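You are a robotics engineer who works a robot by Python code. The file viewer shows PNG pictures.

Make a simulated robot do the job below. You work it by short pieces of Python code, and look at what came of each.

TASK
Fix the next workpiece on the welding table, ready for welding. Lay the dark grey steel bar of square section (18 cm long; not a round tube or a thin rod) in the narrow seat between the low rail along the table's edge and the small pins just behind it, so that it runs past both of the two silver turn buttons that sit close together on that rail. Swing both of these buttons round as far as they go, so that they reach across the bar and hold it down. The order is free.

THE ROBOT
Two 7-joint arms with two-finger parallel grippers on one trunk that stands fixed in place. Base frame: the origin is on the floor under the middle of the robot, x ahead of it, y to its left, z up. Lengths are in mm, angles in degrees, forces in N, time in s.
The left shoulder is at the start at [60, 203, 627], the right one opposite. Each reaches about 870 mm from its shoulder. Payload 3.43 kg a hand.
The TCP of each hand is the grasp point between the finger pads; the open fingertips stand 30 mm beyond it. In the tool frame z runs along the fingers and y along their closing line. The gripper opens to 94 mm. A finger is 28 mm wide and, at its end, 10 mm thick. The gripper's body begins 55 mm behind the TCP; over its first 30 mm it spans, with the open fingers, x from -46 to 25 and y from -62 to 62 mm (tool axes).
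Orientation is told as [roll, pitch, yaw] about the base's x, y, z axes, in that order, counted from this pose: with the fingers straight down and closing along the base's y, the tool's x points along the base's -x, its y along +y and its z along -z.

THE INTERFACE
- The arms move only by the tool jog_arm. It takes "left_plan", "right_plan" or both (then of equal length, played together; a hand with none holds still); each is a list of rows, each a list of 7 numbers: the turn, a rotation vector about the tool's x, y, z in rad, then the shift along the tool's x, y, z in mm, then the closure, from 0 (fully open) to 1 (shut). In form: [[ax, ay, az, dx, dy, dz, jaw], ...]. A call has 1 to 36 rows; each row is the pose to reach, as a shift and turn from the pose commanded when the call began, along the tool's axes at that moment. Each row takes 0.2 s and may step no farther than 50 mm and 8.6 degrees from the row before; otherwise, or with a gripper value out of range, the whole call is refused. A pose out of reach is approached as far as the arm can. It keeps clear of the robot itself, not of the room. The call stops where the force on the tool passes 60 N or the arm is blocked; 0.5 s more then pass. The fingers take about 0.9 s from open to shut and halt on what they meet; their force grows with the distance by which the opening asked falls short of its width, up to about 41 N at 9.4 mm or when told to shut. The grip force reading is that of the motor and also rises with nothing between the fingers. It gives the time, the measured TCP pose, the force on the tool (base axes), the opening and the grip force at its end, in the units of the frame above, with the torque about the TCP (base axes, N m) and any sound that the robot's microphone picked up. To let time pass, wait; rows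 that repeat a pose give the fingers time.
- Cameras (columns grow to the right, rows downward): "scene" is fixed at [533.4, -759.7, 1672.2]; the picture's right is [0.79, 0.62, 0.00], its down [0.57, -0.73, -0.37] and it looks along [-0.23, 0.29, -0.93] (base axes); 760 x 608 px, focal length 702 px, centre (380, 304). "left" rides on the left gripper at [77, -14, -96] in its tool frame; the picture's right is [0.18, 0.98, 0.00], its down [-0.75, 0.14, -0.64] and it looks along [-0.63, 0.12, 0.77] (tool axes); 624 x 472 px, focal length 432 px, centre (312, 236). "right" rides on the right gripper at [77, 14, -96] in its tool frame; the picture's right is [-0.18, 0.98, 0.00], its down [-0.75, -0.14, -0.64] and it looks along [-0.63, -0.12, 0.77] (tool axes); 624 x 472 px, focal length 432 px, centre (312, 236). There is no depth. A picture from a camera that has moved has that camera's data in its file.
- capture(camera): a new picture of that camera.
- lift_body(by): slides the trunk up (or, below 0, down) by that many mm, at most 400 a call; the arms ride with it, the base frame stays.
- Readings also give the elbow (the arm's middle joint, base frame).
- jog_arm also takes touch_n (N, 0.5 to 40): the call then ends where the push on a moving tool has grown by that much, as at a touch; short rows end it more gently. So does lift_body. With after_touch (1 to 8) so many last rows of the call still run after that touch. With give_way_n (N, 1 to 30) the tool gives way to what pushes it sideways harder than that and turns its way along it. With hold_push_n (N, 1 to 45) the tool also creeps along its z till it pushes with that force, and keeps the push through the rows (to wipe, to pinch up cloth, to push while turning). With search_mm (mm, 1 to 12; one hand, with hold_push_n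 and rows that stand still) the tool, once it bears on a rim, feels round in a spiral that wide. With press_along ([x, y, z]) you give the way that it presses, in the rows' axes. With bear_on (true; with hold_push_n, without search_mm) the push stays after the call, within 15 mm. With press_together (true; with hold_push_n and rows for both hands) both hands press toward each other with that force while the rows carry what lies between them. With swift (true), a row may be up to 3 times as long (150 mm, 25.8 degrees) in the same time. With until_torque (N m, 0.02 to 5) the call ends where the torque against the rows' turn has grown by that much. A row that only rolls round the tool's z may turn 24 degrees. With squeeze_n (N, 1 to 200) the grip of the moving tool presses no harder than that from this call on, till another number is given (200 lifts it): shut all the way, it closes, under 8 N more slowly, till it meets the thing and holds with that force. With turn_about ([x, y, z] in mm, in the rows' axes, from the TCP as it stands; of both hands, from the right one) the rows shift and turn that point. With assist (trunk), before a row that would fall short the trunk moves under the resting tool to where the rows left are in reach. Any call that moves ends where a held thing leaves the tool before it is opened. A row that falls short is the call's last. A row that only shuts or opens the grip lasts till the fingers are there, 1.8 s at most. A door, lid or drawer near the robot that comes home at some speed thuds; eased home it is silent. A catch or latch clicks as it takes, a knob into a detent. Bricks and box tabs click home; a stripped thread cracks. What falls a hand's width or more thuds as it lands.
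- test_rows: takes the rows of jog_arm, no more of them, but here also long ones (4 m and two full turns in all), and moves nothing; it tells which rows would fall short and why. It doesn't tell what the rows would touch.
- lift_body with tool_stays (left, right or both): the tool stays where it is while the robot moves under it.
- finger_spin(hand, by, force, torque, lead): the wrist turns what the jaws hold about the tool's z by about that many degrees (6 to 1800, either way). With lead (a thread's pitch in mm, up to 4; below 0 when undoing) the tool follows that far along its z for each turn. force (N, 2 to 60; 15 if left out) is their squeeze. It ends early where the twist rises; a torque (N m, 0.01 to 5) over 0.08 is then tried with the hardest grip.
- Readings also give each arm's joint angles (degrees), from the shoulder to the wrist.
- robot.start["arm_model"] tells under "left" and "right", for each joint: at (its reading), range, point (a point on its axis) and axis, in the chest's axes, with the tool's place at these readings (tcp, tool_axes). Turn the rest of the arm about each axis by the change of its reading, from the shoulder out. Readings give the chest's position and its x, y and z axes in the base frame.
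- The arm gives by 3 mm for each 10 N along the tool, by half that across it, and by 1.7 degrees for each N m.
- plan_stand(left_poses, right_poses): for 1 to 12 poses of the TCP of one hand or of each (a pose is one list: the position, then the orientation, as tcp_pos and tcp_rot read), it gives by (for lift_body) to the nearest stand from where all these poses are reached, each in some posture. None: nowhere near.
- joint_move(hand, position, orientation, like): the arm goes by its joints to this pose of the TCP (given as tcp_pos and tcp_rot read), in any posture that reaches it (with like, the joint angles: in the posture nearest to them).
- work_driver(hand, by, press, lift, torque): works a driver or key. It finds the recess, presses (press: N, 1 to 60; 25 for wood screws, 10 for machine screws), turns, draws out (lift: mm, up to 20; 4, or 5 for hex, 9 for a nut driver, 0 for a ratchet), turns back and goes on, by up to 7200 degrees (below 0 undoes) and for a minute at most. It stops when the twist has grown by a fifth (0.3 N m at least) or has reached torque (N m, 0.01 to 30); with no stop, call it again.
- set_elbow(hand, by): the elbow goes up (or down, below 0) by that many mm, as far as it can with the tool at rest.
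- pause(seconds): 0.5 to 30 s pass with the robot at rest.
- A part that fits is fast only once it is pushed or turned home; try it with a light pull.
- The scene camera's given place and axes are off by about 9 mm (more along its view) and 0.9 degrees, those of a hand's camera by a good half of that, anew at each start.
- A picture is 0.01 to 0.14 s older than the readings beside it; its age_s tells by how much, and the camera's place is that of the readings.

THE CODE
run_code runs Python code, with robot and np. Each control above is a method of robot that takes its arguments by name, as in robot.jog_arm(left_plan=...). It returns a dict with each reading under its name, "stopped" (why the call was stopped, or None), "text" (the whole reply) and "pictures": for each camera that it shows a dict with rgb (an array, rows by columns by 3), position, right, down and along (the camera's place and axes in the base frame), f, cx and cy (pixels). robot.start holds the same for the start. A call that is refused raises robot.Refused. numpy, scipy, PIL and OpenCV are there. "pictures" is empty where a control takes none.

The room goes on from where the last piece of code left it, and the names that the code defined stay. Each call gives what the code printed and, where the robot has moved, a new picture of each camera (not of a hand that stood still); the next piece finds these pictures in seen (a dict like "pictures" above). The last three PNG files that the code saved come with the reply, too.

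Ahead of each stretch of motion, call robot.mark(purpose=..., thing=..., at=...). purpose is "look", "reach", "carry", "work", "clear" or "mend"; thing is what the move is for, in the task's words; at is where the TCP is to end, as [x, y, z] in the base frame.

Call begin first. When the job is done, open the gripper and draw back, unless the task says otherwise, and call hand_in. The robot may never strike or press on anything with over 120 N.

Request:
begin()

```text
The code runs in /workdir/runs/start0.
time_s: 0.0
left_tcp_pos: [308.1, -57.2, 884.5]
left_tcp_rot: [0.1, 0.1, 0.0]
left_contact_force: [0.4, 0.0, 0.5]
left_wrist_torque: [0.0, 0.03, -0.02]
left_grip_width: 94.0
left_gripper_force: 0.0
left_joint angles: [-67.5, 21.0, -13.4, 68.9, -7.1, 106.9, 53.2]
left_elbow: [126.6, 174.1, 964.1]
right_tcp_pos: [295.2, -340.9, 882.8]
right_tcp_rot: [0.1, 0.1, 0.0]
right_contact_force: [0.5, 1.2, -0.7]
right_wrist_torque: [0.03, -0.02, 0.0]
right_grip_width: 93.9
right_gripper_force: 0.1
right_joint angles: [21.5, -15.6, 19.0, 84.6, -15.8, 108.4, -8.4]
right_elbow: [10.1, -289.9, 955.1]
trunk travel left (down, up): [-182.0, 68.0]
chest position: [0.6, 0.4, 626.1]
chest axes: [[1.0, 0.0, -0.0012], [0.0, 1.0, 0.001], [0.0012, -0.001, 1.0]]
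at 0 s; pictures: scene, right, left
```

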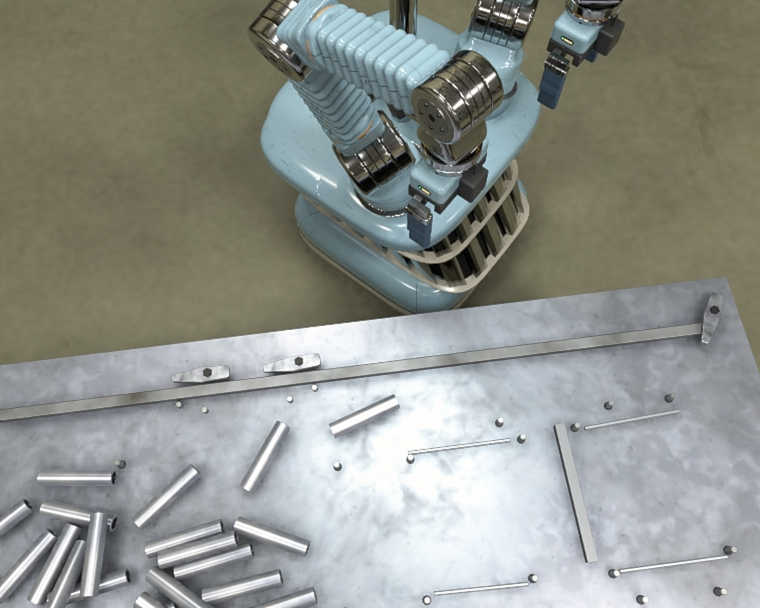

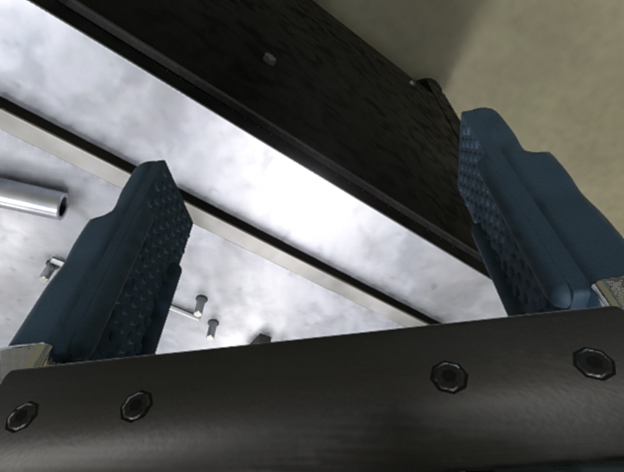

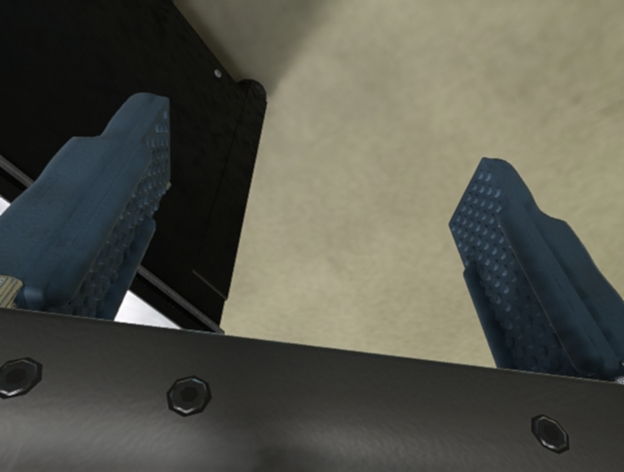

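```python
import os, json
from PIL import Image
print(os.getcwd())
s=robot.start
print(s.keys())
for k,v in s['pictures'].items():
    print(k,{a:b for a,b in v.items() if a!='rgb'})
print(s['arm_model'])
def crop(img,box,sc,name):
    im=Image.fromarray(img).crop(box)
    im=im.resize((int(im.width*sc),int(im.height*sc)),Image.BICUBIC); im.save(name)
P0=s['pictures']
crop(P0['scene']['rgb'],(150,330,360,440),6,'a.png')
crop(P0['scene']['rgb'],(500,380,700,608),4,'b.png')
crop(P0['scene']['rgb'],(0,0,760,608),2,'c.png')
```

```text
/workdir/runs/start0
dict_keys(['stopped', 'text', 'time_s', 'left_tcp_pos', 'left_tcp_rot', 'left_contact_force', 'left_wrist_torque', 'left_grip_width', 'left_gripper_force', 'left_joint angles', 'left_elbow', 'right_tcp_pos', 'right_tcp_rot', 'right_contact_force', 'right_wrist_torque', 'right_grip_width', 'right_gripper_force', 'right_joint angles', 'right_elbow', 'trunk travel left (down, up)', 'chest position', 'chest axes', 'pictures', 'arm_model'])
scene {'position': array([ 533.4, -759.7, 1672.2]), 'right': array([0.7876, 0.6162, 0.    ]), 'down': array([ 0.5714, -0.7302, -0.3745]), 'along': array([-0.2308,  0.295 , -0.9272]), 'f': 702.5, 'cx': 380.0, 'cy': 304.0, 'age_s': 0.032}
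right {'position': array([ 219.2, -328.4,  981.8]), 'right': array([1.830e-01, 9.831e-01, 7.000e-04]), 'down': array([ 0.755 , -0.141 ,  0.6404]), 'along': array([ 0.6296, -0.1166, -0.7681]), 'f': 431.8, 'cx': 312.0, 'cy': 236.0, 'age_s': 0.047}
left {'position': array([230.4, -71. , 980.7]), 'right': array([-0.184 ,  0.9829,  0.0012]), 'down': array([0.7539, 0.1403, 0.6418]), 'along': array([ 0.6306,  0.119 , -0.7669]), 'f': 431.8, 'cx': 312.0, 'cy': 236.0, 'age_s': 0.043}
{'left': {'at': [-67.5, 21.04, -13.42, 68.93, -7.08, 106.85, 53.18], 'range': [[-129.0, 129.0], [-84.0, 118.0], [-147.0, 147.0], [2.0, 147.0], [-164.0, 164.0], [-115.0, 115.0], [-172.0, 172.0]], 'point': [[59.4, 147.8, -151.1], [59.3, 203.5, 0.9], [73.3, 204.4, 102.9], [126.5, 176.6, 338.4], [181.9, 110.2, 402.6], [305.4, -54.8, 465.4], [305.5, -54.9, 395.4]], 'axis': [[-0.0011, 0.3439, 0.939], [0.924, 0.3594, -0.1305], [-0.1362, -0.0096, -0.9906], [0.8159, 0.5661, -0.1176], [-0.5733, 0.7658, -0.2914], [0.8005, 0.5994, 0.0003], [-0.0012, 0.0011, 1.0]], 'slides': [False, False, False, False, False, False, False], 'tcp': [305.7, -55.0, 260.4], 'tool_axes': [[-1.0, 0.0, -0.0012], [0.0, 1.0, -0.0011], [0.0012, -0.0011, -1.0]]}, 'right': {'at': [21.51, -15.6, 19.0, 84.58, -15.83, 108.41, -8.37], 'range': [[-129.0, 129.0], [-84.0, 118.0], [-147.0, 147.0], [2.0, 147.0], [-164.0, 164.0], [-115.0, 115.0], [-172.0, 172.0]], 'point': [[59.4, -146.8, -150.8], [59.3, -202.2, 1.3], [33.4, -226.5, 98.0], [8.3, -287.6, 331.8], [91.0, -309.8, 397.3], [293.1, -339.5, 465.6], [293.2, -339.6, 395.6]], 'axis': [[0.0011, 0.3419, -0.9397], [0.3662, 0.8743, 0.3186], [-0.2513, -0.2367, 0.9385], [0.0546, 0.9646, 0.2579], [0.9384, -0.1379, 0.317], [0.1457, 0.9893, -0.0007], [0.0012, -0.0009, -1.0]], 'slides': [False, False, False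, False, False, False, False], 'tcp': [293.4, -339.7, 260.6], 'tool_axes': [[-1.0, 0.0, -0.0012], [0.0, 1.0, -0.0009], [0.0012, -0.0009, -1.0]]}}
at 0 s; pictures: a.png, b.png, c.png
```

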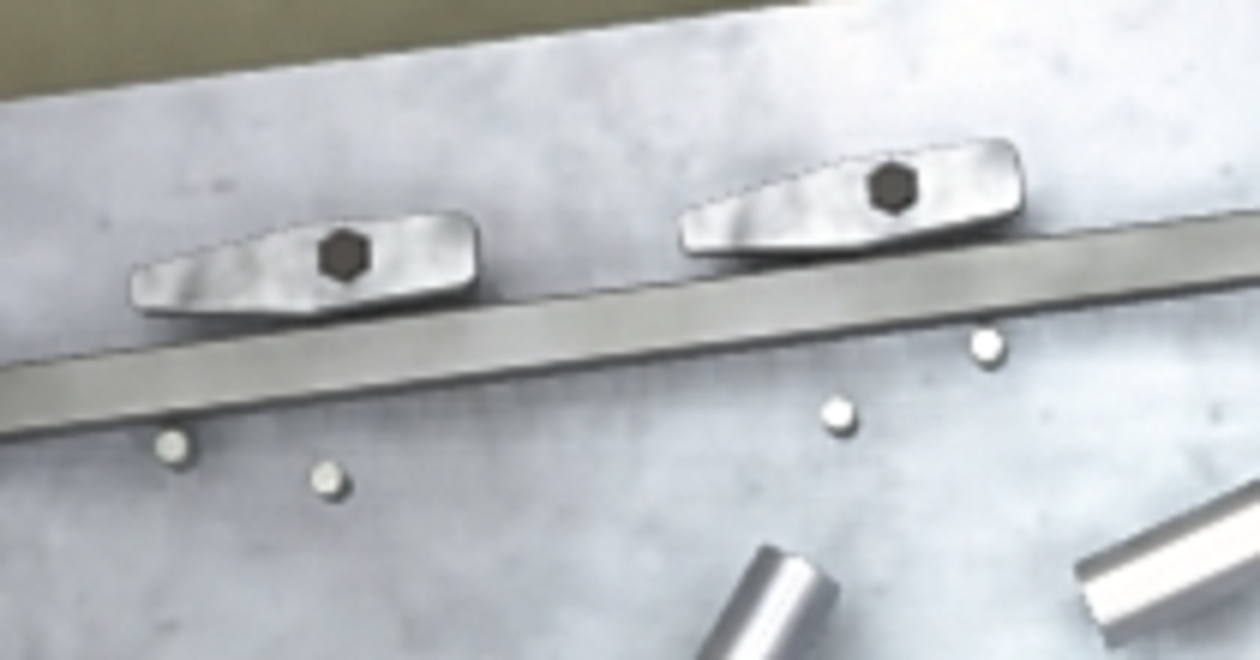

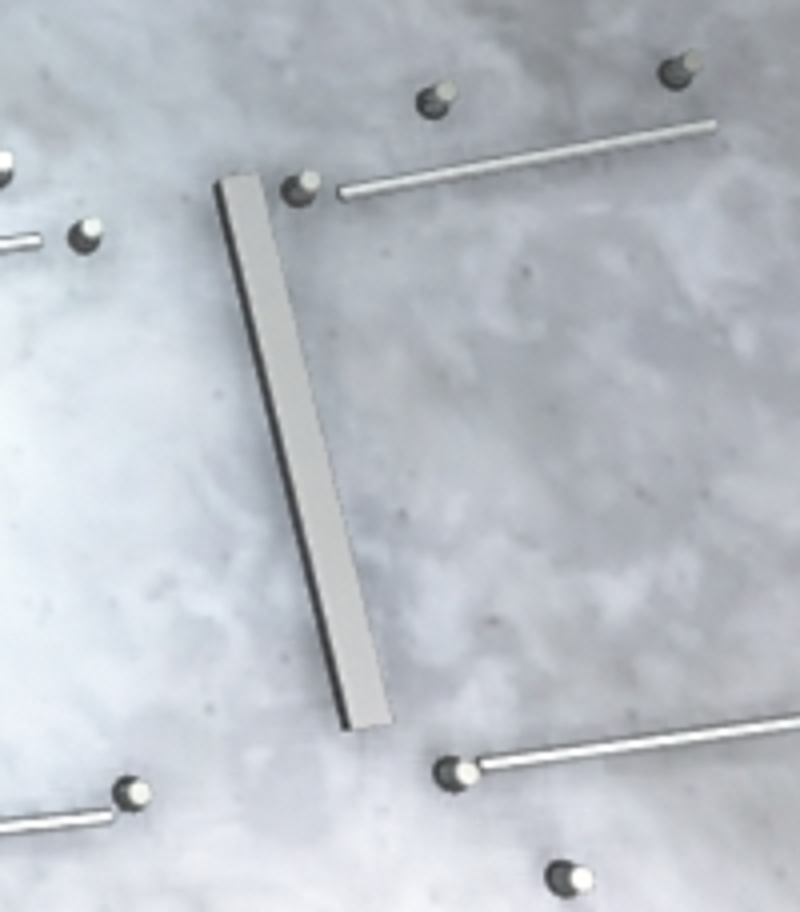

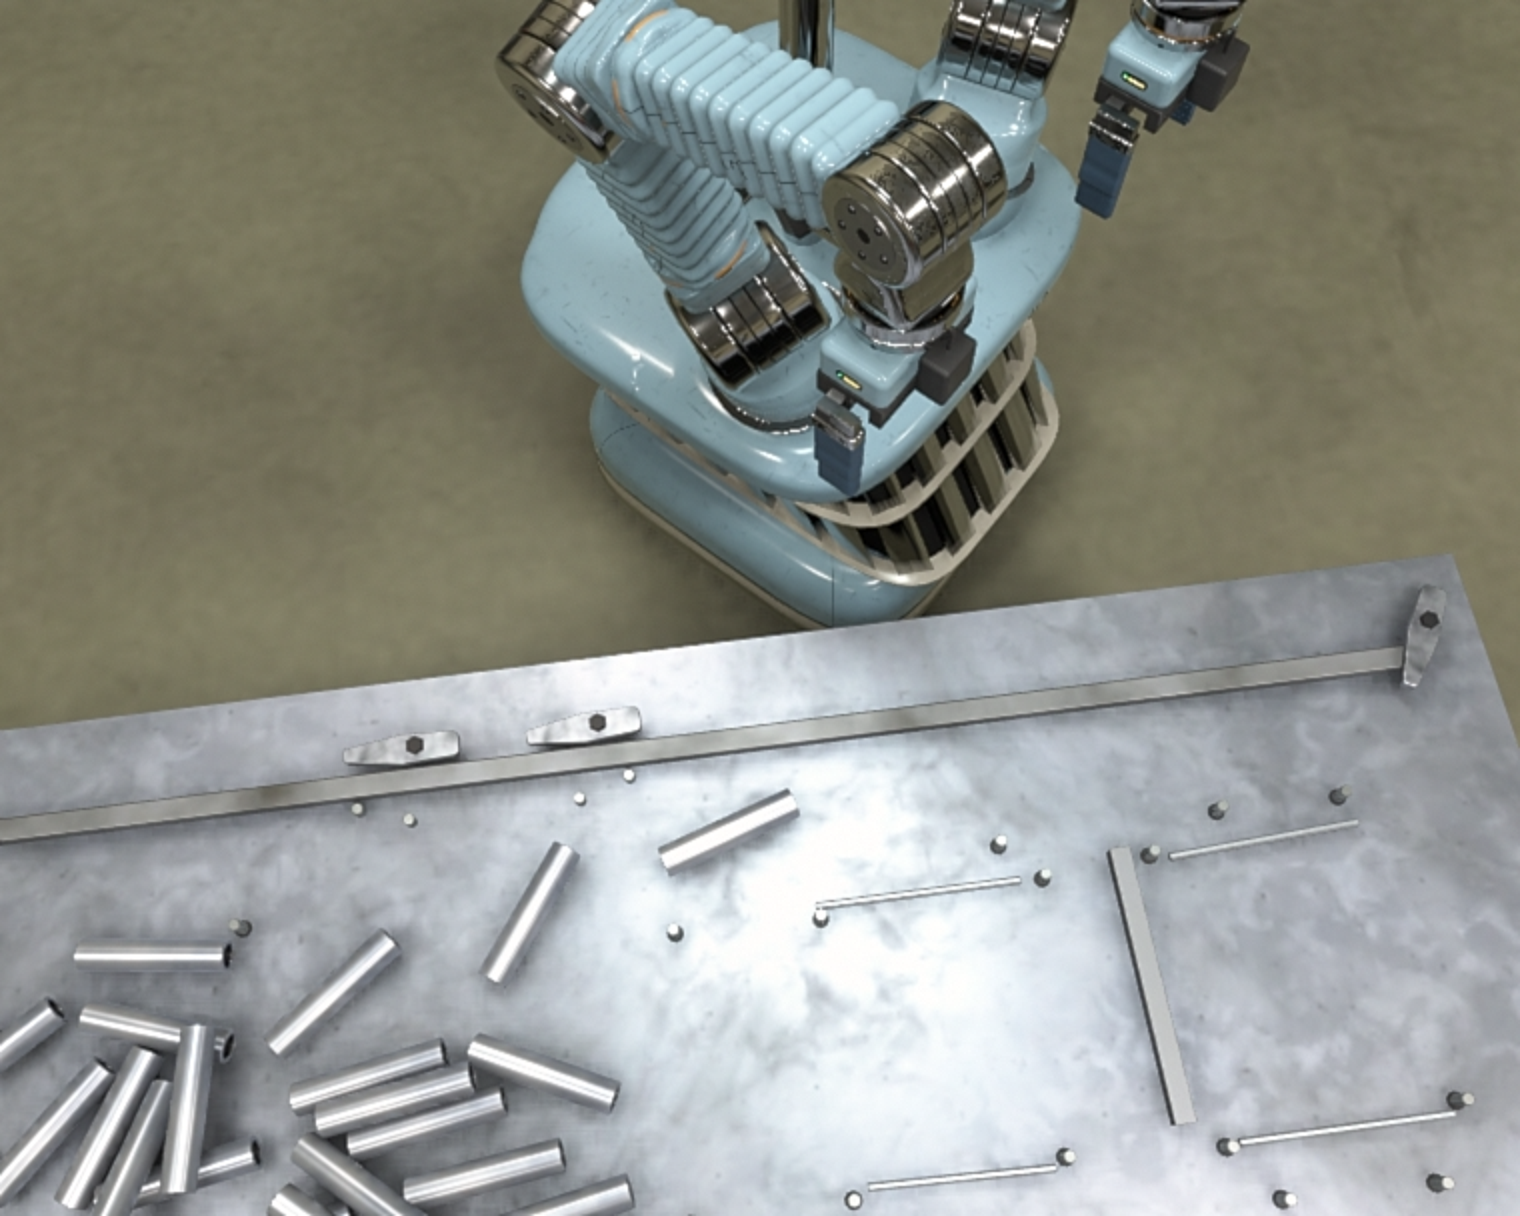

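```python
def ray(c,u,v):
    d=np.array(c['along'])+np.array(c['right'])*(u-c['cx'])/c['f']+np.array(c['down'])*(v-c['cy'])/c['f']
    return np.array(c['position'],float), d/np.linalg.norm(d)
def onz(c,u,v,z):
    o,d=ray(c,u,v); return o+d*(z-o[2])/d[2]
def proj(c,p):
    q=np.array(p,float)-c['position']; z=q@c['along']
    return np.array([c['cx']+c['f']*(q@c['right'])/z, c['cy']+c['f']*(q@c['down'])/z])
def tri(obs):
    A=np.zeros((3,3));b=np.zeros(3)
    for c,u,v in obs:
        o,d=ray(c,u,v);M=np.eye(3)-np.outer(d,d);A+=M;b+=M@o
    p=np.linalg.solve(A,b)
    return p,[np.round(proj(c,p)-(u,v),1) for c,u,v in obs]
S=P0['scene'];R=P0['right']
for z in (650,700,720,740,760,780,800):
    a=onz(S,560,423.8,z);b=onz(S,592.5,561,z);print(z,a.round(),b.round(),np.linalg.norm(a-b))
crop(R['rgb'],(0,150,320,380),4,'a.png')
crop(S['rgb'],(310,370,620,490),4,'b.png')
```

```text
650 [ 604. -421.  650.] [ 741. -554.  650.] 191.09557570610042
700 [ 601. -438.  700.] [ 731. -564.  700.] 181.7483063015759
720 [ 599. -444.  720.] [ 727. -568.  720.] 178.0093985397661
740 [ 598. -451.  740.] [ 723. -572.  740.] 174.27049077795633
760 [ 596. -457.  760.] [ 719. -576.  760.] 170.5315830161464
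780 [ 595. -464.  780.] [ 715. -580.  780.] 166.79267525433653
800 [ 594. -471.  800.] [ 711. -584.  800.] 163.05376749252667
at 0 s; pictures: a.png, b.png
```

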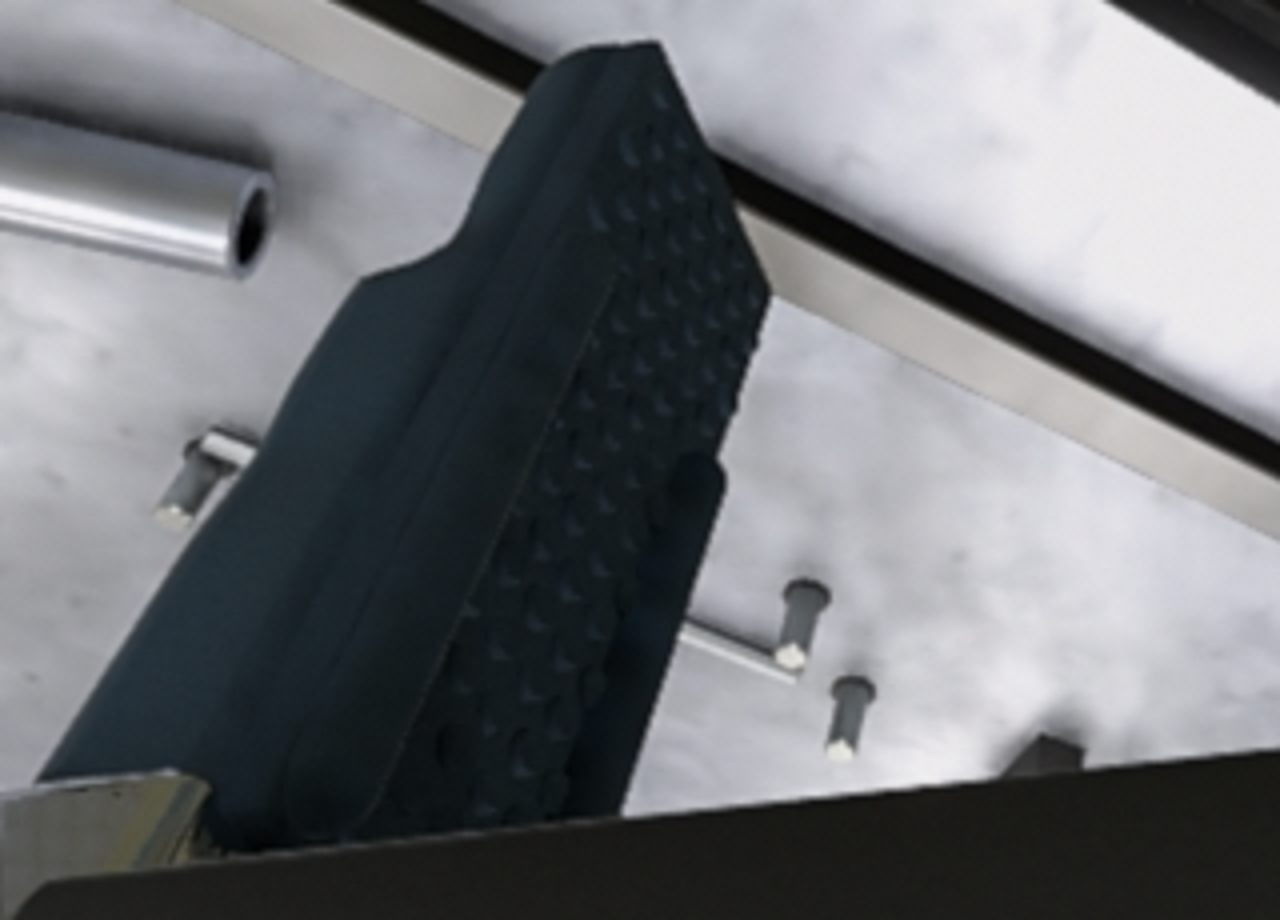

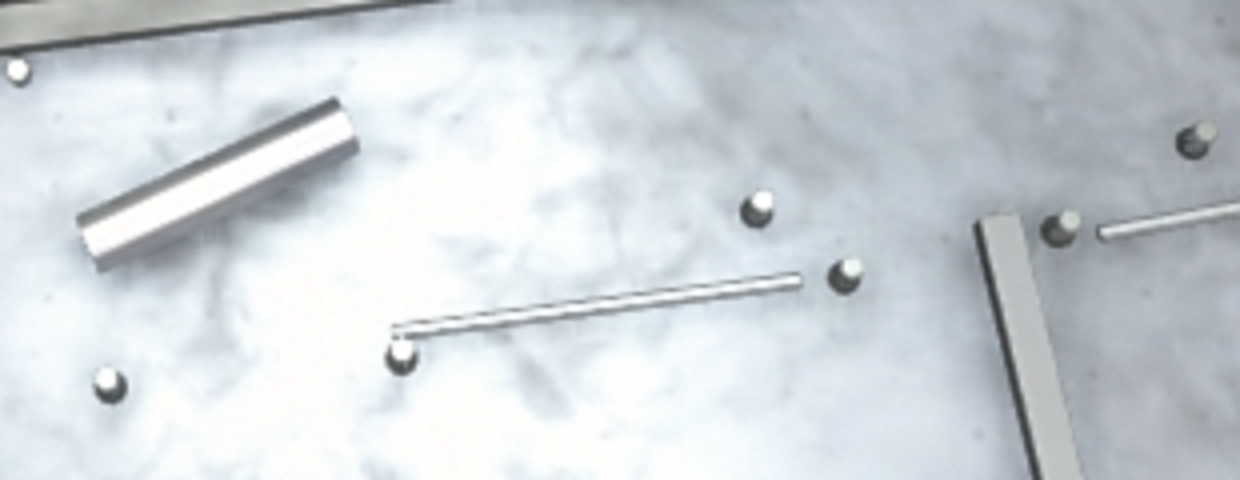

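```python
def sa(x,y): return (S,310+x/4,370+y/4)
def ra(x,y): return (R,x/4,150+y/4)
for n,a,b in [('pin1top',sa(762,201),ra(791,656)),('pin2top',sa(851,268),ra(841,748)),('pin0top',sa(402,349),ra(173,517)),('pin1base',sa(756,212),ra(806,594)),('pin2base',sa(843,278),ra(853,690)),('tube',sa(347,124),ra(253,222))]:
    p,e=tri([a,b]);print(n,p.round(1),e)
zt=695
def c6(x,y): return (150+x/6,330+y/6)
for n,uv,h in [('pinA',c6(171,446),10),('pinB',c6(327,479),10),('pinC',c6(838,414),10),('pinD',c6(987,345),10),('b1',c6(344,254),22),('b2',c6(892,187),22),('b1tip',c6(130,292),20),('b1tail',c6(477,249),20),('b2tip',c6(680,234),20),('b2tail',c6(1022,176),20),('rail a0',c6(0,367),12),('rail a1',c6(0,432),12),('rail b0',c6(1260,211),12),('rail b1',c6(1260,279),12),('edge',(0,365),0),('corner',(726,277),0),('bar0',(560,423.8),14),('bar1',(592.5,561),14)]:
    print(n,onz(S,*uv,zt+h).round(1))
```

```text
pin1top [ 527.6 -492.9  707.2] [array([-5.3,  1.4]), array([6.9, 3.6])]
pin2top [ 565.2 -493.3  706.7] [array([-5.2,  1.6]), array([6.4, 3.3])]
pin0top [ 456.7 -610.6  708.8] [array([-7.4, -0.1]), array([10.9,  5.5])]
pin1base [ 527.6 -492.4  687.5] [array([-5.7,  1.4]), array([7.3, 3.9])]
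pin2base [ 565.3 -493.   688.1] [array([-5.5,  1.6]), array([6.6, 3.4])]
tube [ 392.3 -557.7  697.6] [array([-7.3, -0.5]), array([12.3,  7.3])]
pinA [ 163.5 -745.9  705. ]
pinB [ 197.6 -729.2  705. ]
pinC [ 281.4 -644.   705. ]
pinD [ 298.2 -609.6  705. ]
b1 [ 167.8 -687.8  717. ]
b2 [ 258.6 -595.9  717. ]
b1tip [ 133.9 -725.4  715. ]
b1tail [ 190.9 -667.4  715. ]
b2tip [ 226.2 -635.2  715. ]
b2tail [ 280.6 -574.5  715. ]
rail a0 [ 119.3 -757.1  707. ]
rail a1 [ 130.4 -768.2  707. ]
rail b0 [ 328.8 -544.6  707. ]
rail b1 [ 339.3 -557.7  707. ]
edge [ -84.9 -863.3  695. ]
corner [678.1 -88.9 695. ]
bar0 [ 599.9 -440.6  709. ]
bar1 [ 729.3 -565.8  709. ]
at 0 s; pictures: none, as the robot has not moved
```

```python
from scipy.spatial.transform import Rotation as Rot
from scipy import ndimage as ndi
g=R['rgb'].astype(float).mean(2)
for x in (20,60,100,220,260,300,340):
    y0=int(100+ (x)*0.51)
    print(x,y0-14,np.round(g[y0-14:y0+36,x]).astype(int))
for off in (0,20,40,60):
    for tilt in (0,5,10,15,20,25):
        p=np.array([665,-503,728.])-off*np.array([.72,-.69,0])
        try: r=robot.plan_stand(right_poses=[[*p,0,-tilt,-44]])
        except Exception as e: r=e
        print(off,tilt,r.get('text') if isinstance(r,dict) else r)
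```

```text
20 96 [154 152 150 143 127 110 103  98  97  91  62  22  10  12  12  12  13  14
  15  14  21  46  84 140 169 161 159 160 159 159 160 160 160 160 160 160
 161 161 160 161 163 162 157 167 180 181 180 177 176 175]
60 116 [150 146 143 139 133 123 103  92  91  90  80  41  14  13  14  15  16  16
  16  14  21  45  84 141 180 175 171 172 172 172 171 170 170 168 165 163
 161 159 158 161 159 157 148 160 169 169 171 171 174 172]
100 137 [142 137 134 125 117  99  93  88  91  87  56  23  12  14  15  16  16  16
  17  14  30  72 131 180 175 167 168 168 168 169 169 170 169 170 170 170
 170 168 169 170 164 162 170 171 171 169 167 167 166 168]
220 198 [192 188 182 173 165 154 132 117 108 106 100  58  17  10  10  10  11  12
   9  16  38  81 143 170 169 167 169 171 173 175 176 177 176 177 176 176
 176 173 168 185 189 186 186 186 186 186 188 188 185 185]
260 218 [219 214 208 201 192 180 166 148 133 122 114 101  52  15  16  17  17  17
  16  16  34  79 142 193 195 190 190 190 189 190 189 191 190 191 190 189
 188 188 198 209 208 208 207 208 210 211 212 209 211 211]
300 239 [227 224 218 212 199 184 166 149 139 133 122  82  32  15  17  18  17  15
  14  25  66 130 193 200 195 192 191 188 188 187 188 188 187 186 185 185
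 189 205 211 211 209 210 213 214 215 215 214 214 214 216]
340 259 [201 196 190 184 179 173 165 150 133 127 126 112  57  15  14  17  16  15
  14  33  63  99 146 157 154 153 153 156 155 155 155 156 155 155 151 152
 169 178 178 178 180 180 180 181 184 186 188 189 190 189]
0 0 by: None
0 5 by: None
0 10 by: None
0 15 by: None
0 20 by: None
0 25 by: None
20 0 by: None
20 5 by: None
20 10 by: None
20 15 by: None
20 20 by: None
20 25 by: None
40 0 by: None
40 5 by: None
40 10 by: None
40 15 by: None
40 20 by: None
40 25 by: 0.0
60 0 by: None
60 5 by: None
60 10 by: None
60 15 by: None
60 20 by: 0.0
60 25 by: 0.0
at 0 s; pictures: scene
```

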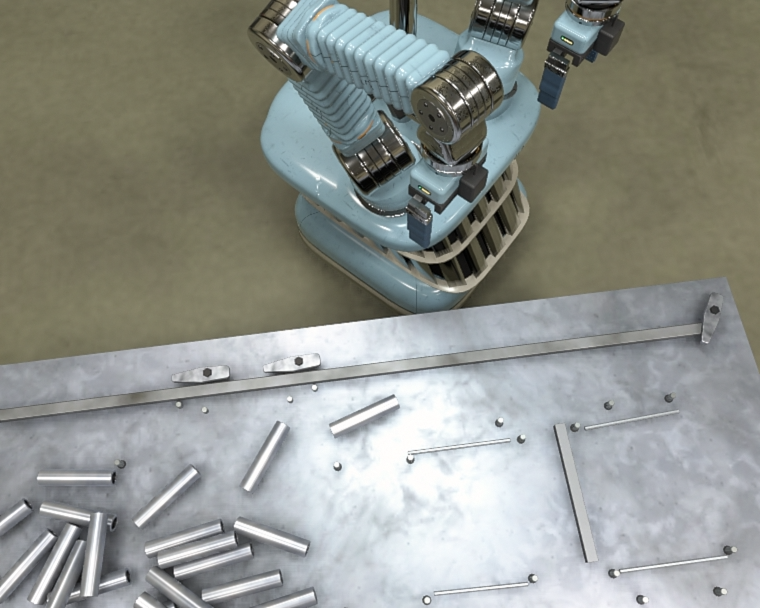

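```python
# rail: bottom edge, top near edge, top far edge in right picture
rows={20:(106.3,118.1,138),60:(126.8,138.1,162),100:(147.1,158.3,177.3),220:(209,219,236),260:(229.9,239.3,256),300:(249.2,259.6,275)}
for ztab in (688,694):
    B=np.array([onz(R,x,v[0],ztab) for x,v in rows.items()])
    d=B[-1]-B[0]; d/=np.linalg.norm(d); n=np.array([d[1],-d[0],0]); print('dir',np.degrees(np.arctan2(d[1],d[0])),B@n)
    for h in (8,10,12,14,16):
        T=np.array([onz(R,x,v[1],ztab+h) for x,v in rows.items()]);F=np.array([onz(R,x,v[2],ztab+h) for x,v in rows.items()])
        print(h,((T-B)@n).round(1),((F-T)@n).round(1))
for off in (0,10,20,30,40):
    out=[]
    for tilt in (20,25,28,31,34,37,40,45):
        p=np.array([665,-503,722.])-off*np.array([.72,-.69,0])
        r=robot.plan_stand(right_poses=[[*p,0,-tilt,-44]]); out.append((tilt,r['by']))
    print(off,out)
```

```text
dir 44.81771785736196 [607.88410932 607.95384965 607.86008347 608.47283856 608.96947471
 607.88410932]
8 [3.2 3.1 3.3 3.3 3.1 4.4] [16.3 20.4 16.7 16.6 17.  16.3]
10 [1.6 1.5 1.8 1.7 1.5 2.9] [16.2 20.3 16.5 16.5 16.9 16.2]
12 [ 0.1 -0.   0.2  0.1 -0.1  1.3] [16.1 20.1 16.4 16.4 16.8 16.1]
14 [-1.5 -1.6 -1.4 -1.4 -1.7 -0.3] [16.  20.  16.3 16.3 16.6 16. ]
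16 [-3.1 -3.2 -2.9 -3.  -3.2 -1.8] [15.9 19.8 16.2 16.2 16.5 15.8]
dir 44.81771785736195 [603.38250131 603.4508174  603.35896612 603.95920749 604.44570131
 603.38250131]
8 [3.  2.9 3.1 3.1 2.9 4.2] [16.  20.  16.3 16.3 16.6 16. ]
10 [1.5 1.3 1.6 1.5 1.3 2.7] [15.9 19.8 16.2 16.2 16.5 15.8]
12 [-0.1 -0.2  0.  -0.1 -0.3  1.1] [15.8 19.7 16.1 16.  16.4 15.7]
14 [-1.7 -1.8 -1.6 -1.6 -1.8 -0.5] [15.6 19.6 16.  15.9 16.3 15.6]
16 [-3.2 -3.3 -3.1 -3.2 -3.4 -2.1] [15.5 19.4 15.8 15.8 16.2 15.5]
0 [(20, None), (25, None), (28, None), (31, None), (34, 0.0), (37, 0.0), (40, 0.0), (45, 0.0)]
10 [(20, None), (25, None), (28, None), (31, 0.0), (34, 0.0), (37, 0.0), (40, 0.0), (45, 0.0)]
20 [(20, None), (25, None), (28, 0.0), (31, 0.0), (34, 0.0), (37, 0.0), (40, 0.0), (45, 0.0)]
30 [(20, None), (25, None), (28, 0.0), (31, 0.0), (34, 0.0), (37, 0.0), (40, 0.0), (45, 0.0)]
40 [(20, None), (25, 0.0), (28, 0.0), (31, 0.0), (34, 0.0), (37, 0.0), (40, 0.0), (45, 0.0)]
at 0 s; pictures: scene
```

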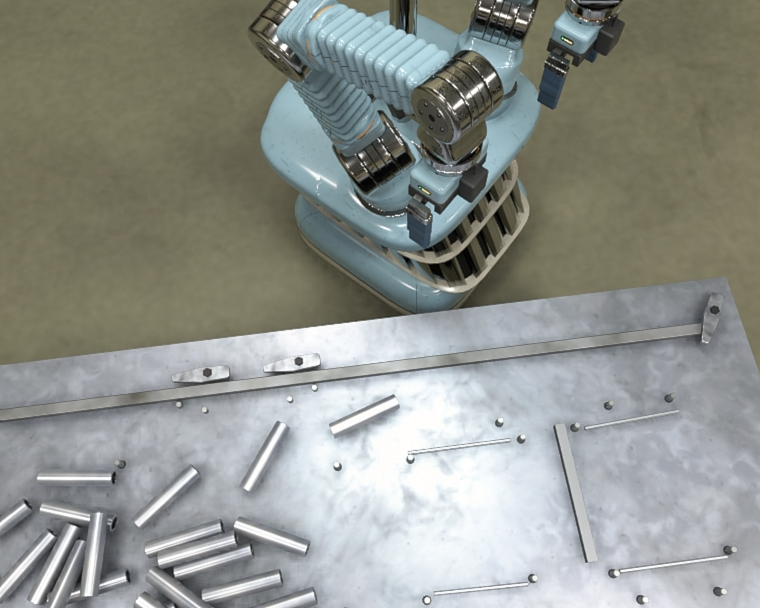

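```python
from scipy.optimize import least_squares
M=s['arm_model']['right']
R0=np.diag([-1.,1,-1])
def rpy2R(rpy): return Rot.from_euler('xyz',rpy,degrees=True).as_matrix()@R0
def R2rpy(Rm): return Rot.from_matrix(Rm@R0.T).as_euler('xyz',degrees=True)
def fk(q,cz=626.1):
    T=np.eye(4);pts=[]
    for i in range(7):
        a=np.array(M['axis'][i]);p=np.array(M['point'][i]);pts.append(T[:3,:3]@p+T[:3,3])
        Ri=Rot.from_rotvec(a/np.linalg.norm(a)*np.radians(q[i]-M['at'][i])).as_matrix()
        Ti=np.eye(4);Ti[:3,:3]=Ri;Ti[:3,3]=p-Ri@p;T=T@Ti
    c=np.array([0.6,0.4,cz])
    return T[:3,:3]@np.array(M['tcp'])+T[:3,3]+c, T[:3,:3]@np.array(M['tool_axes']).T, np.array(pts)+c
lo,hi=np.array(M['range']).T
def ik(p,Rm,q0,cz=626.1):
    def f(q):
        pp,RR,_=fk(q,cz)
        return np.r_[pp-p,300*Rot.from_matrix(RR@Rm.T).as_rotvec(),0.01*(q-q0)]
    r=least_squares(f,np.clip(q0,lo+1e-3,hi-1e-3),bounds=(lo,hi))
    return r.x,np.linalg.norm(r.fun[:6])
q0=np.array(M['at'])
for e in (2,10,20,30,40,60,85):
    q=q0.copy();q[3]=e;pts=fk(q)[2];print(e,np.linalg.norm(pts[5]-pts[1]))
for cz in (626,690):
  for tilt in (10,15,20,25,30,35):
    Rm=rpy2R([0,-tilt,-44]);tip=np.array([665,-503,702.]);p=tip-30*Rm[:,2]
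    q,e=ik(p,Rm,q0,cz);w=p-205*Rm[:,2];print(cz,tilt,q.round(),round(e,1),np.linalg.norm(w-[60,-202,cz+1]).round())
    if e<1:
      for yaw in (45,-135):
        qq=q.copy()
        for t in np.linspace(0,1,8)[1:]:
            R2=rpy2R([0,-tilt,-44+t*(yaw+44)]);tp=tip+t*(np.array([230,-678,706])-tip)
            qq,e=ik(tp-30*R2[:,2],R2,qq,cz)
        print('    ',yaw,qq.round(),round(e,1))
```

```text
2 661.2021120109315
10 663.8832376756851
20 662.6933873896403
30 656.4679888257032
40 645.2546505043674
60 608.2448155860042
85 536.2389306454359
626 10 [ 16.  51.  13.  13. -36.  97.  21.] 35.6 707.0
626 15 [ 15.  51.  11.  13. -36.  94.  22.] 19.7 688.0
626 20 [ 14.  51.   6.  13. -34.  91.  22.] 3.7 669.0
626 25 [ 14.  40.   4.  37. -34.  77.  29.] 0.0 649.0
     45 [  77.   18.    1.   51.   17.  104. -119.] 0.0
     -135 [ 29.   4. -22.  79. -36.  79.  89.] 0.0
626 30 [ 14.  34.   3.  50. -38.  67.  34.] 0.0 630.0
     45 [  78.   21.   -1.   48.   22.  108. -120.] 0.0
     -135 [ 27.   4. -22.  82. -42.  79.  93.] 0.0
626 35 [ 13.  30.   3.  59. -43.  59.  40.] 0.0 610.0
     45 [  79.   23.   -3.   45.   28.  111. -121.] 0.0
     -135 [ 25.   4. -21.  85. -48.  79.  97.] 0.0
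690 10 [ 18.  56.  11.  13. -34.  94.  21.] 14.5 682.0
690 15 [ 17.  52.   4.  21. -29.  87.  23.] 0.0 662.0
     45 [  78.   14.    7.   69.    5.   86. -118.] 0.0
     -135 [ 37.   6. -22.  84. -24.  71.  83.] 0.0
690 20 [ 17.  42.   3.  42. -31.  73.  30.] 0.0 643.0
     45 [  80.   16.    7.   66.   10.   89. -120.] 0.0
     -135 [ 33.   6. -23.  86. -30.  70.  88.] 0.0
690 25 [ 16.  37.   3.  53. -35.  64.  34.] 0.0 623.0
     45 [  81.   18.    6.   63.   14.   93. -122.] 0.0
     -135 [ 30.   6. -24.  89. -37.  69.  93.] 0.0
690 30 [ 15.  33.   2.  62. -40.  56.  40.] 0.0 604.0
     45 [  83.   20.    6.   61.   19.   96. -123.] 0.0
     -135 [ 27.   6. -25.  91. -43.  70.  98.] 0.0
690 35 [ 14.  30.   1.  69. -46.  49.  46.] 0.0 585.0
     45 [  85.   23.    7.   58.   22.  100. -124.] 0.0
     -135 [ 25.   7. -25.  93. -49.  70. 103.] 0.0
at 0 s; pictures: none, as the robot has not moved
```

```python
from scipy.spatial.transform import Slerp
last=dict(s)
def meas(r=None):
    r=r or last
    return np.array(r['right_tcp_pos'],float),rpy2R(r['right_tcp_rot'])
cmd=list(meas())
def rows_of(poses,base=None):
    p0,Rb=base or cmd
    return [[*map(float,Rot.from_matrix(Rb.T@Rm).as_rotvec()),*map(float,Rb.T@(np.array(p)-p0)),float(j)] for p,Rm,j in poses]
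for tilt in (15,18,20,22,25,28,30):
    Rm=rpy2R([0,-tilt,-44]);tip=np.array([665,-503,702.]);p=tip-30*Rm[:,2]
    r=robot.test_rows(right_plan=rows_of([(p-70*Rm[:,2],Rm,0),(p,Rm,0)]));print(tilt,r['text'])
crop(P0['left']['rgb'],(400,120,624,400),4,'a.png')
crop(P0['right']['rgb'],(420,80,624,340),4,'b.png')
crop(P0['scene']['rgb'],(380,0,640,260),4,'c.png')
```

```text
15 right hand would fall short: row 1, 2 (row 1: the arm is stretched; short by 72.0 mm and 9.0 degrees; no clear posture reaches the last pose from here; it does with the tool turned by [0.0, -29.0, 6.0] degrees about the base axes; with assist the robot looks for a place from which the rows are in reach)
18 right hand would fall short: row 1, 2 (row 1: the arm is stretched; short by 48.0 mm and 6.0 degrees; the last pose is in reach with the trunk moved by 50.0 mm; with assist the robot looks for a place from which the rows are in reach)
20 right hand would fall short: row 1, 2 (row 1: the arm is stretched; short by 31.0 mm and 4.0 degrees; the last pose is in reach with the trunk moved by 50.0 mm; with assist the robot looks for a place from which the rows are in reach)
22 right hand would fall short: row 1 (row 1: the arm is stretched; short by 13.0 mm and 1.0 degrees; another posture of the arm reaches the last pose; with assist the robot looks for a place from which the rows are in reach)
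25 every row is in reach
28 every row is in reach
30 every row is in reach
at 0 s; pictures: scene, a.png, b.png, c.png
```

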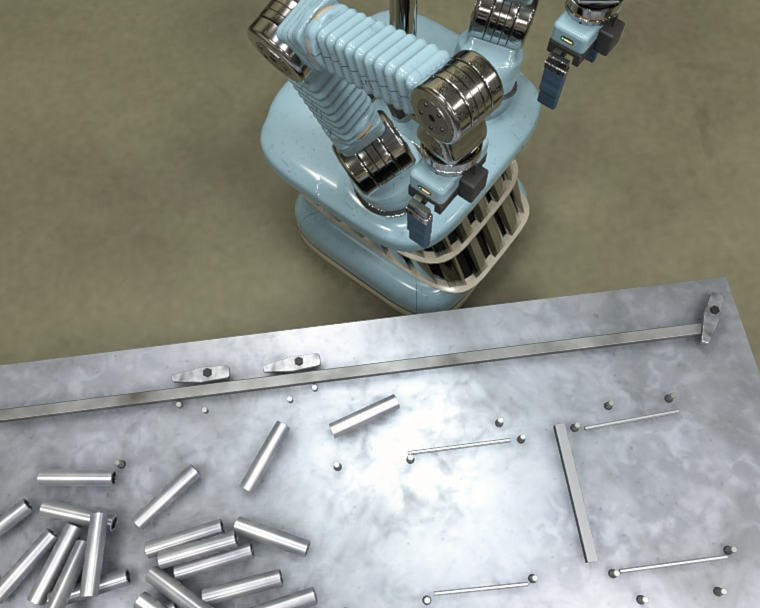

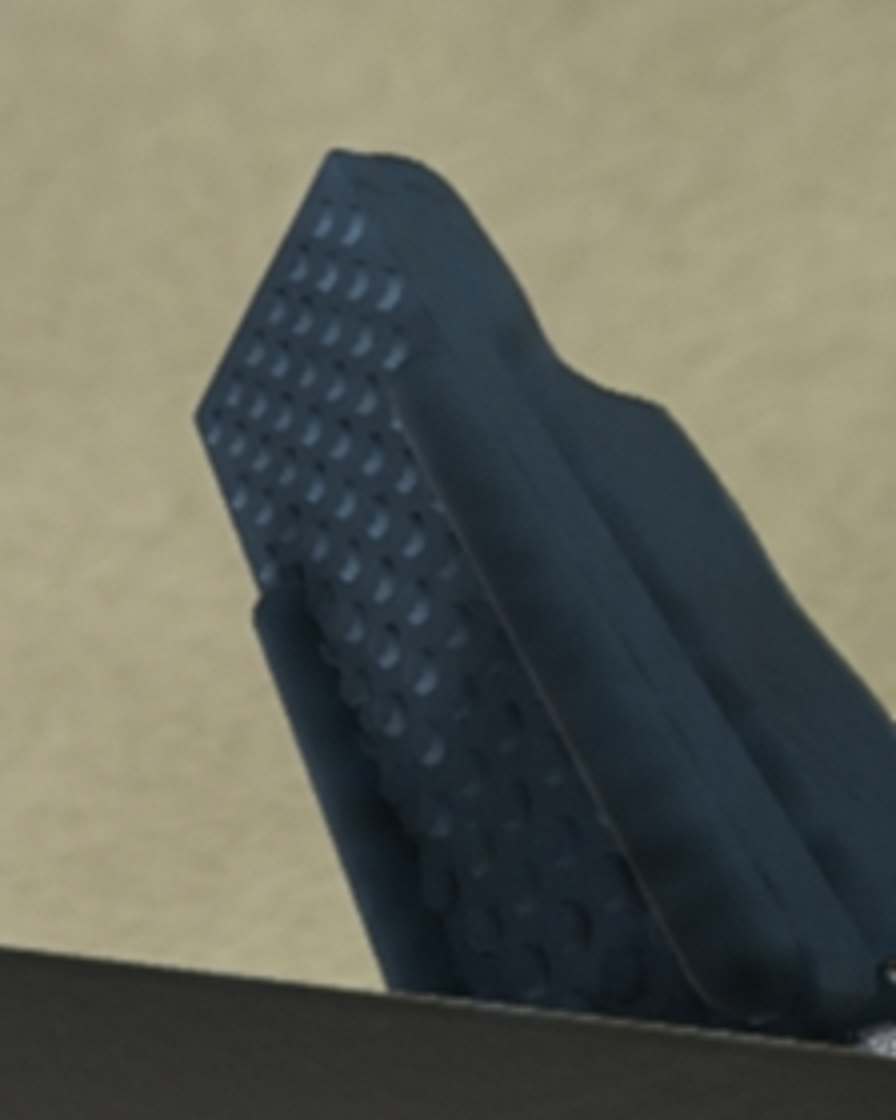

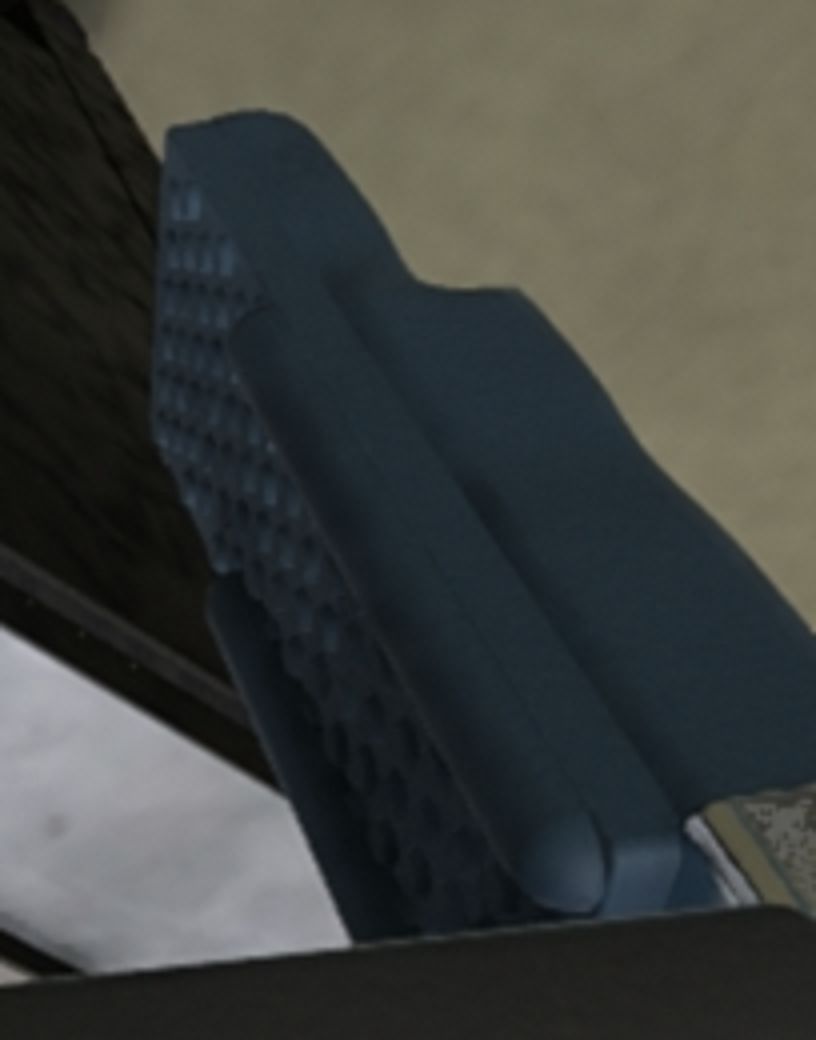

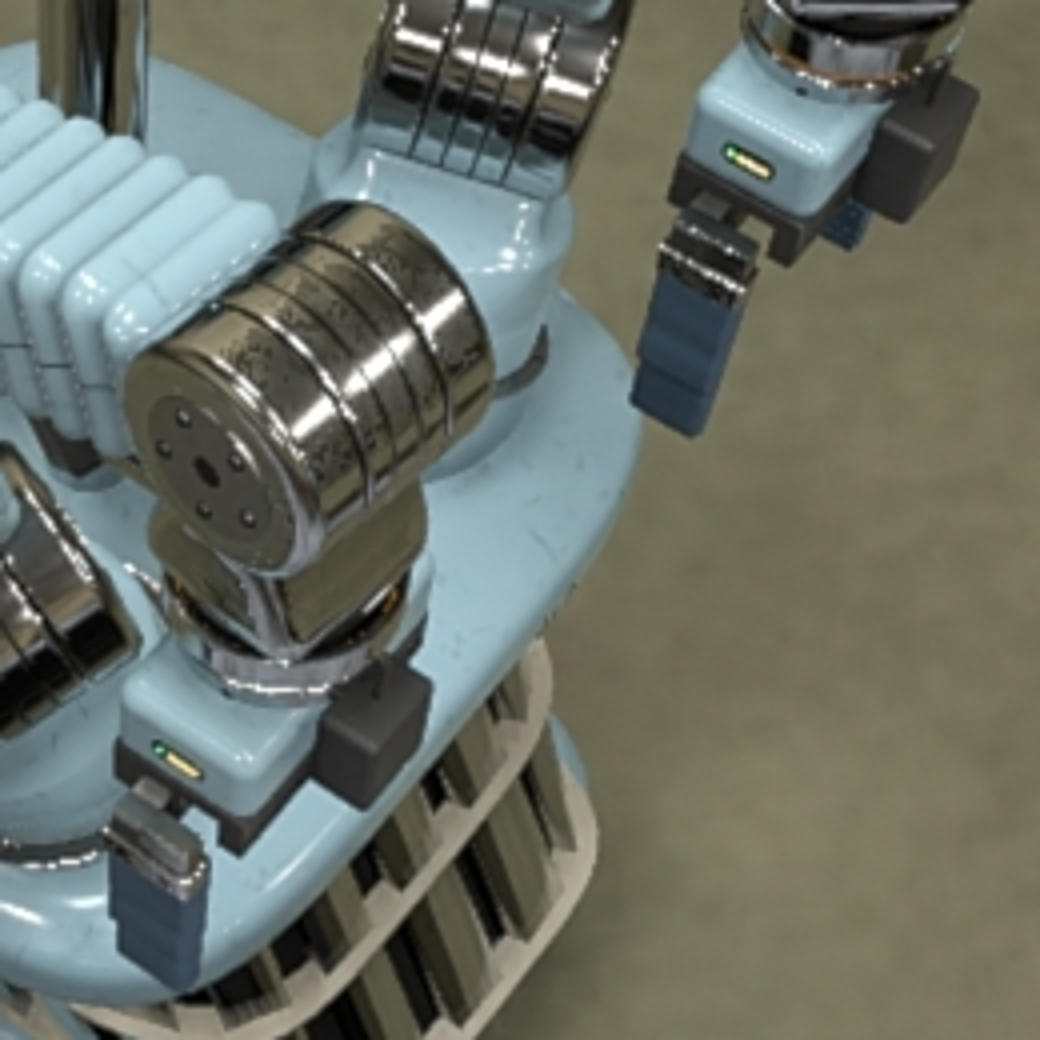

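```python
def jaw(w): return float(np.clip(1-w/94,0,1))
curj=0.0
def path(wps,step=35,astep=6.5,nmin=2,ease=True):
    # wps: list of (p,R,jaw); starts from the commanded pose
    W=[(cmd[0],cmd[1],curj)]+[(np.array(p,float),Rm,j) for p,Rm,j in wps]
    L=[max(np.linalg.norm(b[0]-a[0])/step,np.degrees(Rot.from_matrix(a[1].T@b[1]).magnitude())/astep,1e-3) for a,b in zip(W,W[1:])]
    c=np.r_[0,np.cumsum(L)];n=max(nmin,int(np.ceil(c[-1]*(1.1 if ease else 1))))
    t=np.arange(1,n+1)/n
    if ease: t=0.55*t+0.45*(3*t**2-2*t**3)
    sl=Slerp(c,Rot.from_matrix([w[1] for w in W]));out=[]
    for x in np.minimum(t*c[-1],c[-1]):
        out.append((np.array([np.interp(x,c,[w[0][k] for w in W]) for k in range(3)]),sl(x).as_matrix(),float(np.interp(x,c,[w[2] for w in W]))))
    return out
log=[]
def show(r):
    print({k:r[k] for k in r if k.startswith('right_') or k in('stopped','time_s','chest position') or 'sound' in k})
def go(poses,**kw):
    global last,curj
    r=robot.jog_arm(right_plan=rows_of(poses),**kw);last=r;log.append(r);show(r)
    if r['stopped'] is None: cmd[0],cmd[1]=np.array(poses[-1][0],float),poses[-1][1]
    else: cmd[0],cmd[1]=meas(r)
    curj=poses[-1][2]
    return r
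TILT=22
Rg=rpy2R([0,-TILT,-44]);tip=np.array([662,-500,702.]);pg=tip-30*Rg[:,2];pre=pg-75*Rg[:,2]
robot.mark(purpose='reach',thing='dark grey square steel bar',at=pg.round(1).tolist())
r=robot.lift_body(by=55);last=r;show(r)
cmd=list(meas())
ps=path([(pre,Rg,jaw(46))])
t=robot.test_rows(right_plan=rows_of(ps))['text'];print(t)
if 'every row' in t:
    r=go(ps);print(pre);print(r['text'])
```

```text
{'stopped': None, 'time_s': 1.3, 'right_tcp_pos': [294.8, -342.6, 939.0], 'right_tcp_rot': [0.1, 0.1, 0.0], 'right_contact_force': [-0.1, -0.1, 0.3], 'right_wrist_torque': [0.02, -0.02, 0.0], 'right_grip_width': 93.9, 'right_gripper_force': 0.1, 'right_joint angles': [21.7, -15.6, 19.1, 84.6, -15.7, 108.5, -8.5], 'right_elbow': [9.4, -285.7, 1011.4], 'chest position': [0.7, -0.3, 680.6]}
every row is in reach
{'stopped': None, 'time_s': 5.4, 'right_tcp_pos': [632.8, -471.2, 802.3], 'right_tcp_rot': [0.0, -22.0, -44.0], 'right_contact_force': [0.8, -0.3, 0.2], 'right_wrist_torque': [-0.01, 0.01, 0.0], 'right_grip_width': 45.0, 'right_gripper_force': 0.1, 'right_joint angles': [15.9, 34.4, 12.9, 43.5, -39.7, 80.9, 33.2], 'right_elbow': [276.5, -342.0, 910.5], 'chest position': [0.7, -1.4, 680.1]}
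[ 633.70570963 -472.6765214   799.35430473]
time_s: 5.4
left_tcp_pos: [307.7, -56.4, 939.8]
left_tcp_rot: [0.1, 0.1, 0.0]
left_contact_force: [-0.6, -0.9, 0.1]
left_wrist_torque: [0.02, -0.03, 0.02]
left_grip_width: 94.0
left_gripper_force: 0.0
left_joint angles: [-67.8, 21.0, -13.7, 68.9, -7.0, 107.0, 53.2]
left_elbow: [125.9, 175.5, 1018.4]
right_tcp_pos: [632.8, -471.2, 802.3]
right_tcp_rot: [0.0, -22.0, -44.0]
right_contact_force: [0.8, -0.3, 0.2]
right_wrist_torque: [-0.01, 0.01, 0.0]
right_grip_width: 45.0
right_gripper_force: 0.1
right_joint angles: [15.9, 34.4, 12.9, 43.5, -39.7, 80.9, 33.2]
right_elbow: [276.5, -342.0, 910.5]
right joints allow a turn about the tool's z of: [140.0, -210.0]
trunk travel left (down, up): [-237.0, 13.0]
chest position: [0.7, -1.4, 680.1]
chest axes: [[1.0, 0.0, -0.0022], [0.0, 1.0, 0.0013], [0.0022, -0.0013, 1.0]]
at 5 s; pictures: scene, right, left
```

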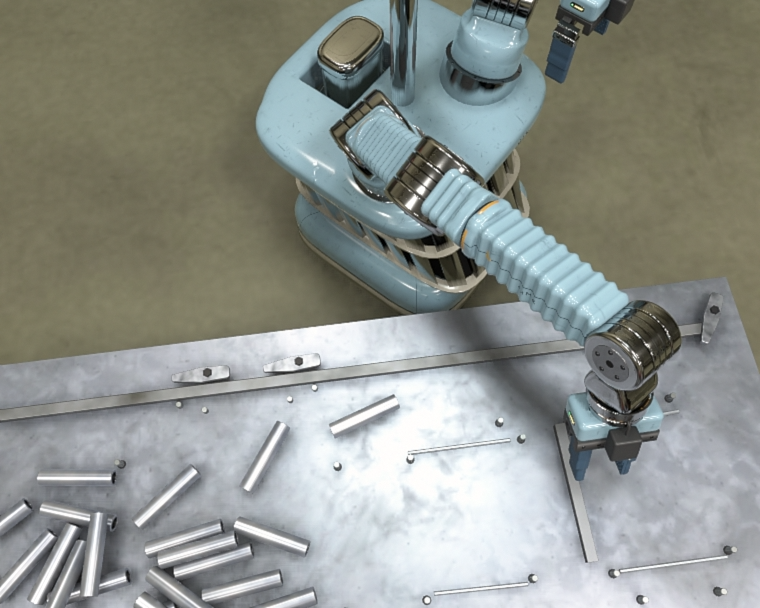

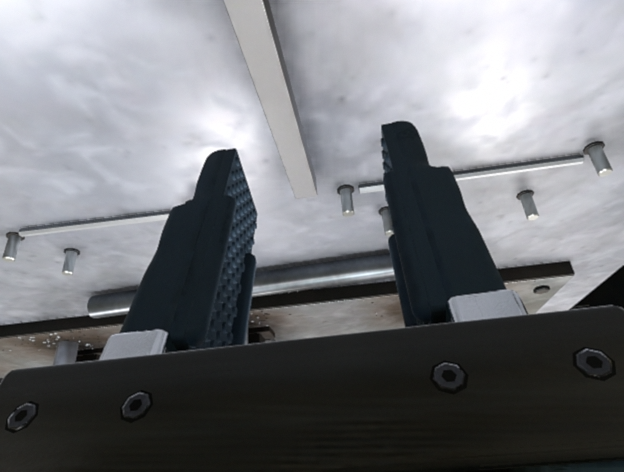

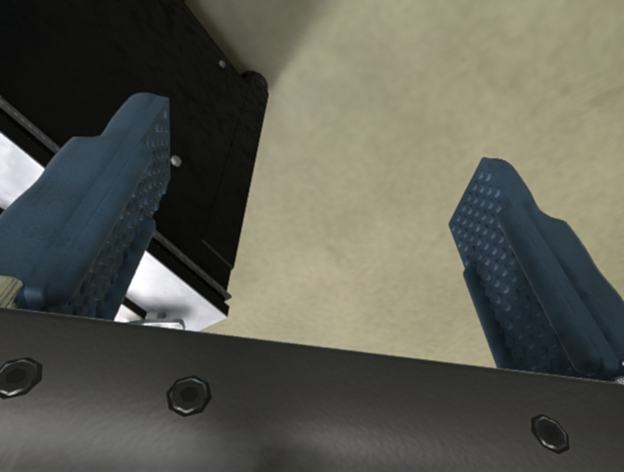

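```python
P1={k:v for k,v in seen.items()};r1=last
print({a:b for a,b in P1['right'].items() if a!='rgb'})
print({a:b for a,b in r1['pictures']['right'].items() if a!='rgb'})
crop(P1['right']['rgb'],(200,0,420,250),5,'a.png')
crop(P1['right']['rgb'],(0,120,624,290),2.5,'b.png')
crop(P1['scene']['rgb'],(410,440,760,608),4,'c.png')
```

```text
{'position': array([ 566.1, -387.3,  863.1]), 'right': array([0.8053, 0.5888, 0.0699]), 'down': array([ 0.2312, -0.4203,  0.8775]), 'along': array([ 0.546 , -0.6904, -0.4746]), 'f': 431.8, 'cx': 312.0, 'cy': 236.0, 'age_s': 0.032}
Traceback (most recent call last):
  File "code9", line 4, in <module>
    print({a:b for a,b in r1['pictures']['right'].items() if a!='rgb'})
                          ~~~~~~~~~~~~~~^^^^^^^^^
KeyError: 'right'
at 5 s; pictures: none, as the robot has not moved
```

```python
def avg(cam,n=6):
    ims=[];c=None
    for i in range(n):
        c=robot.capture(camera=cam)['pictures'][cam];ims.append(c['rgb'].astype(float))
    c=dict(c);c['rgb']=np.mean(ims,0).round().astype(np.uint8);return c
crop(P1['right']['rgb'],(200,0,420,250),5,'a.png')
crop(P1['right']['rgb'],(0,120,624,290),2.5,'b.png')
crop(P1['scene']['rgb'],(410,440,760,608),4,'c.png')
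```

```text
at 5 s; pictures: a.png, b.png, c.png
```

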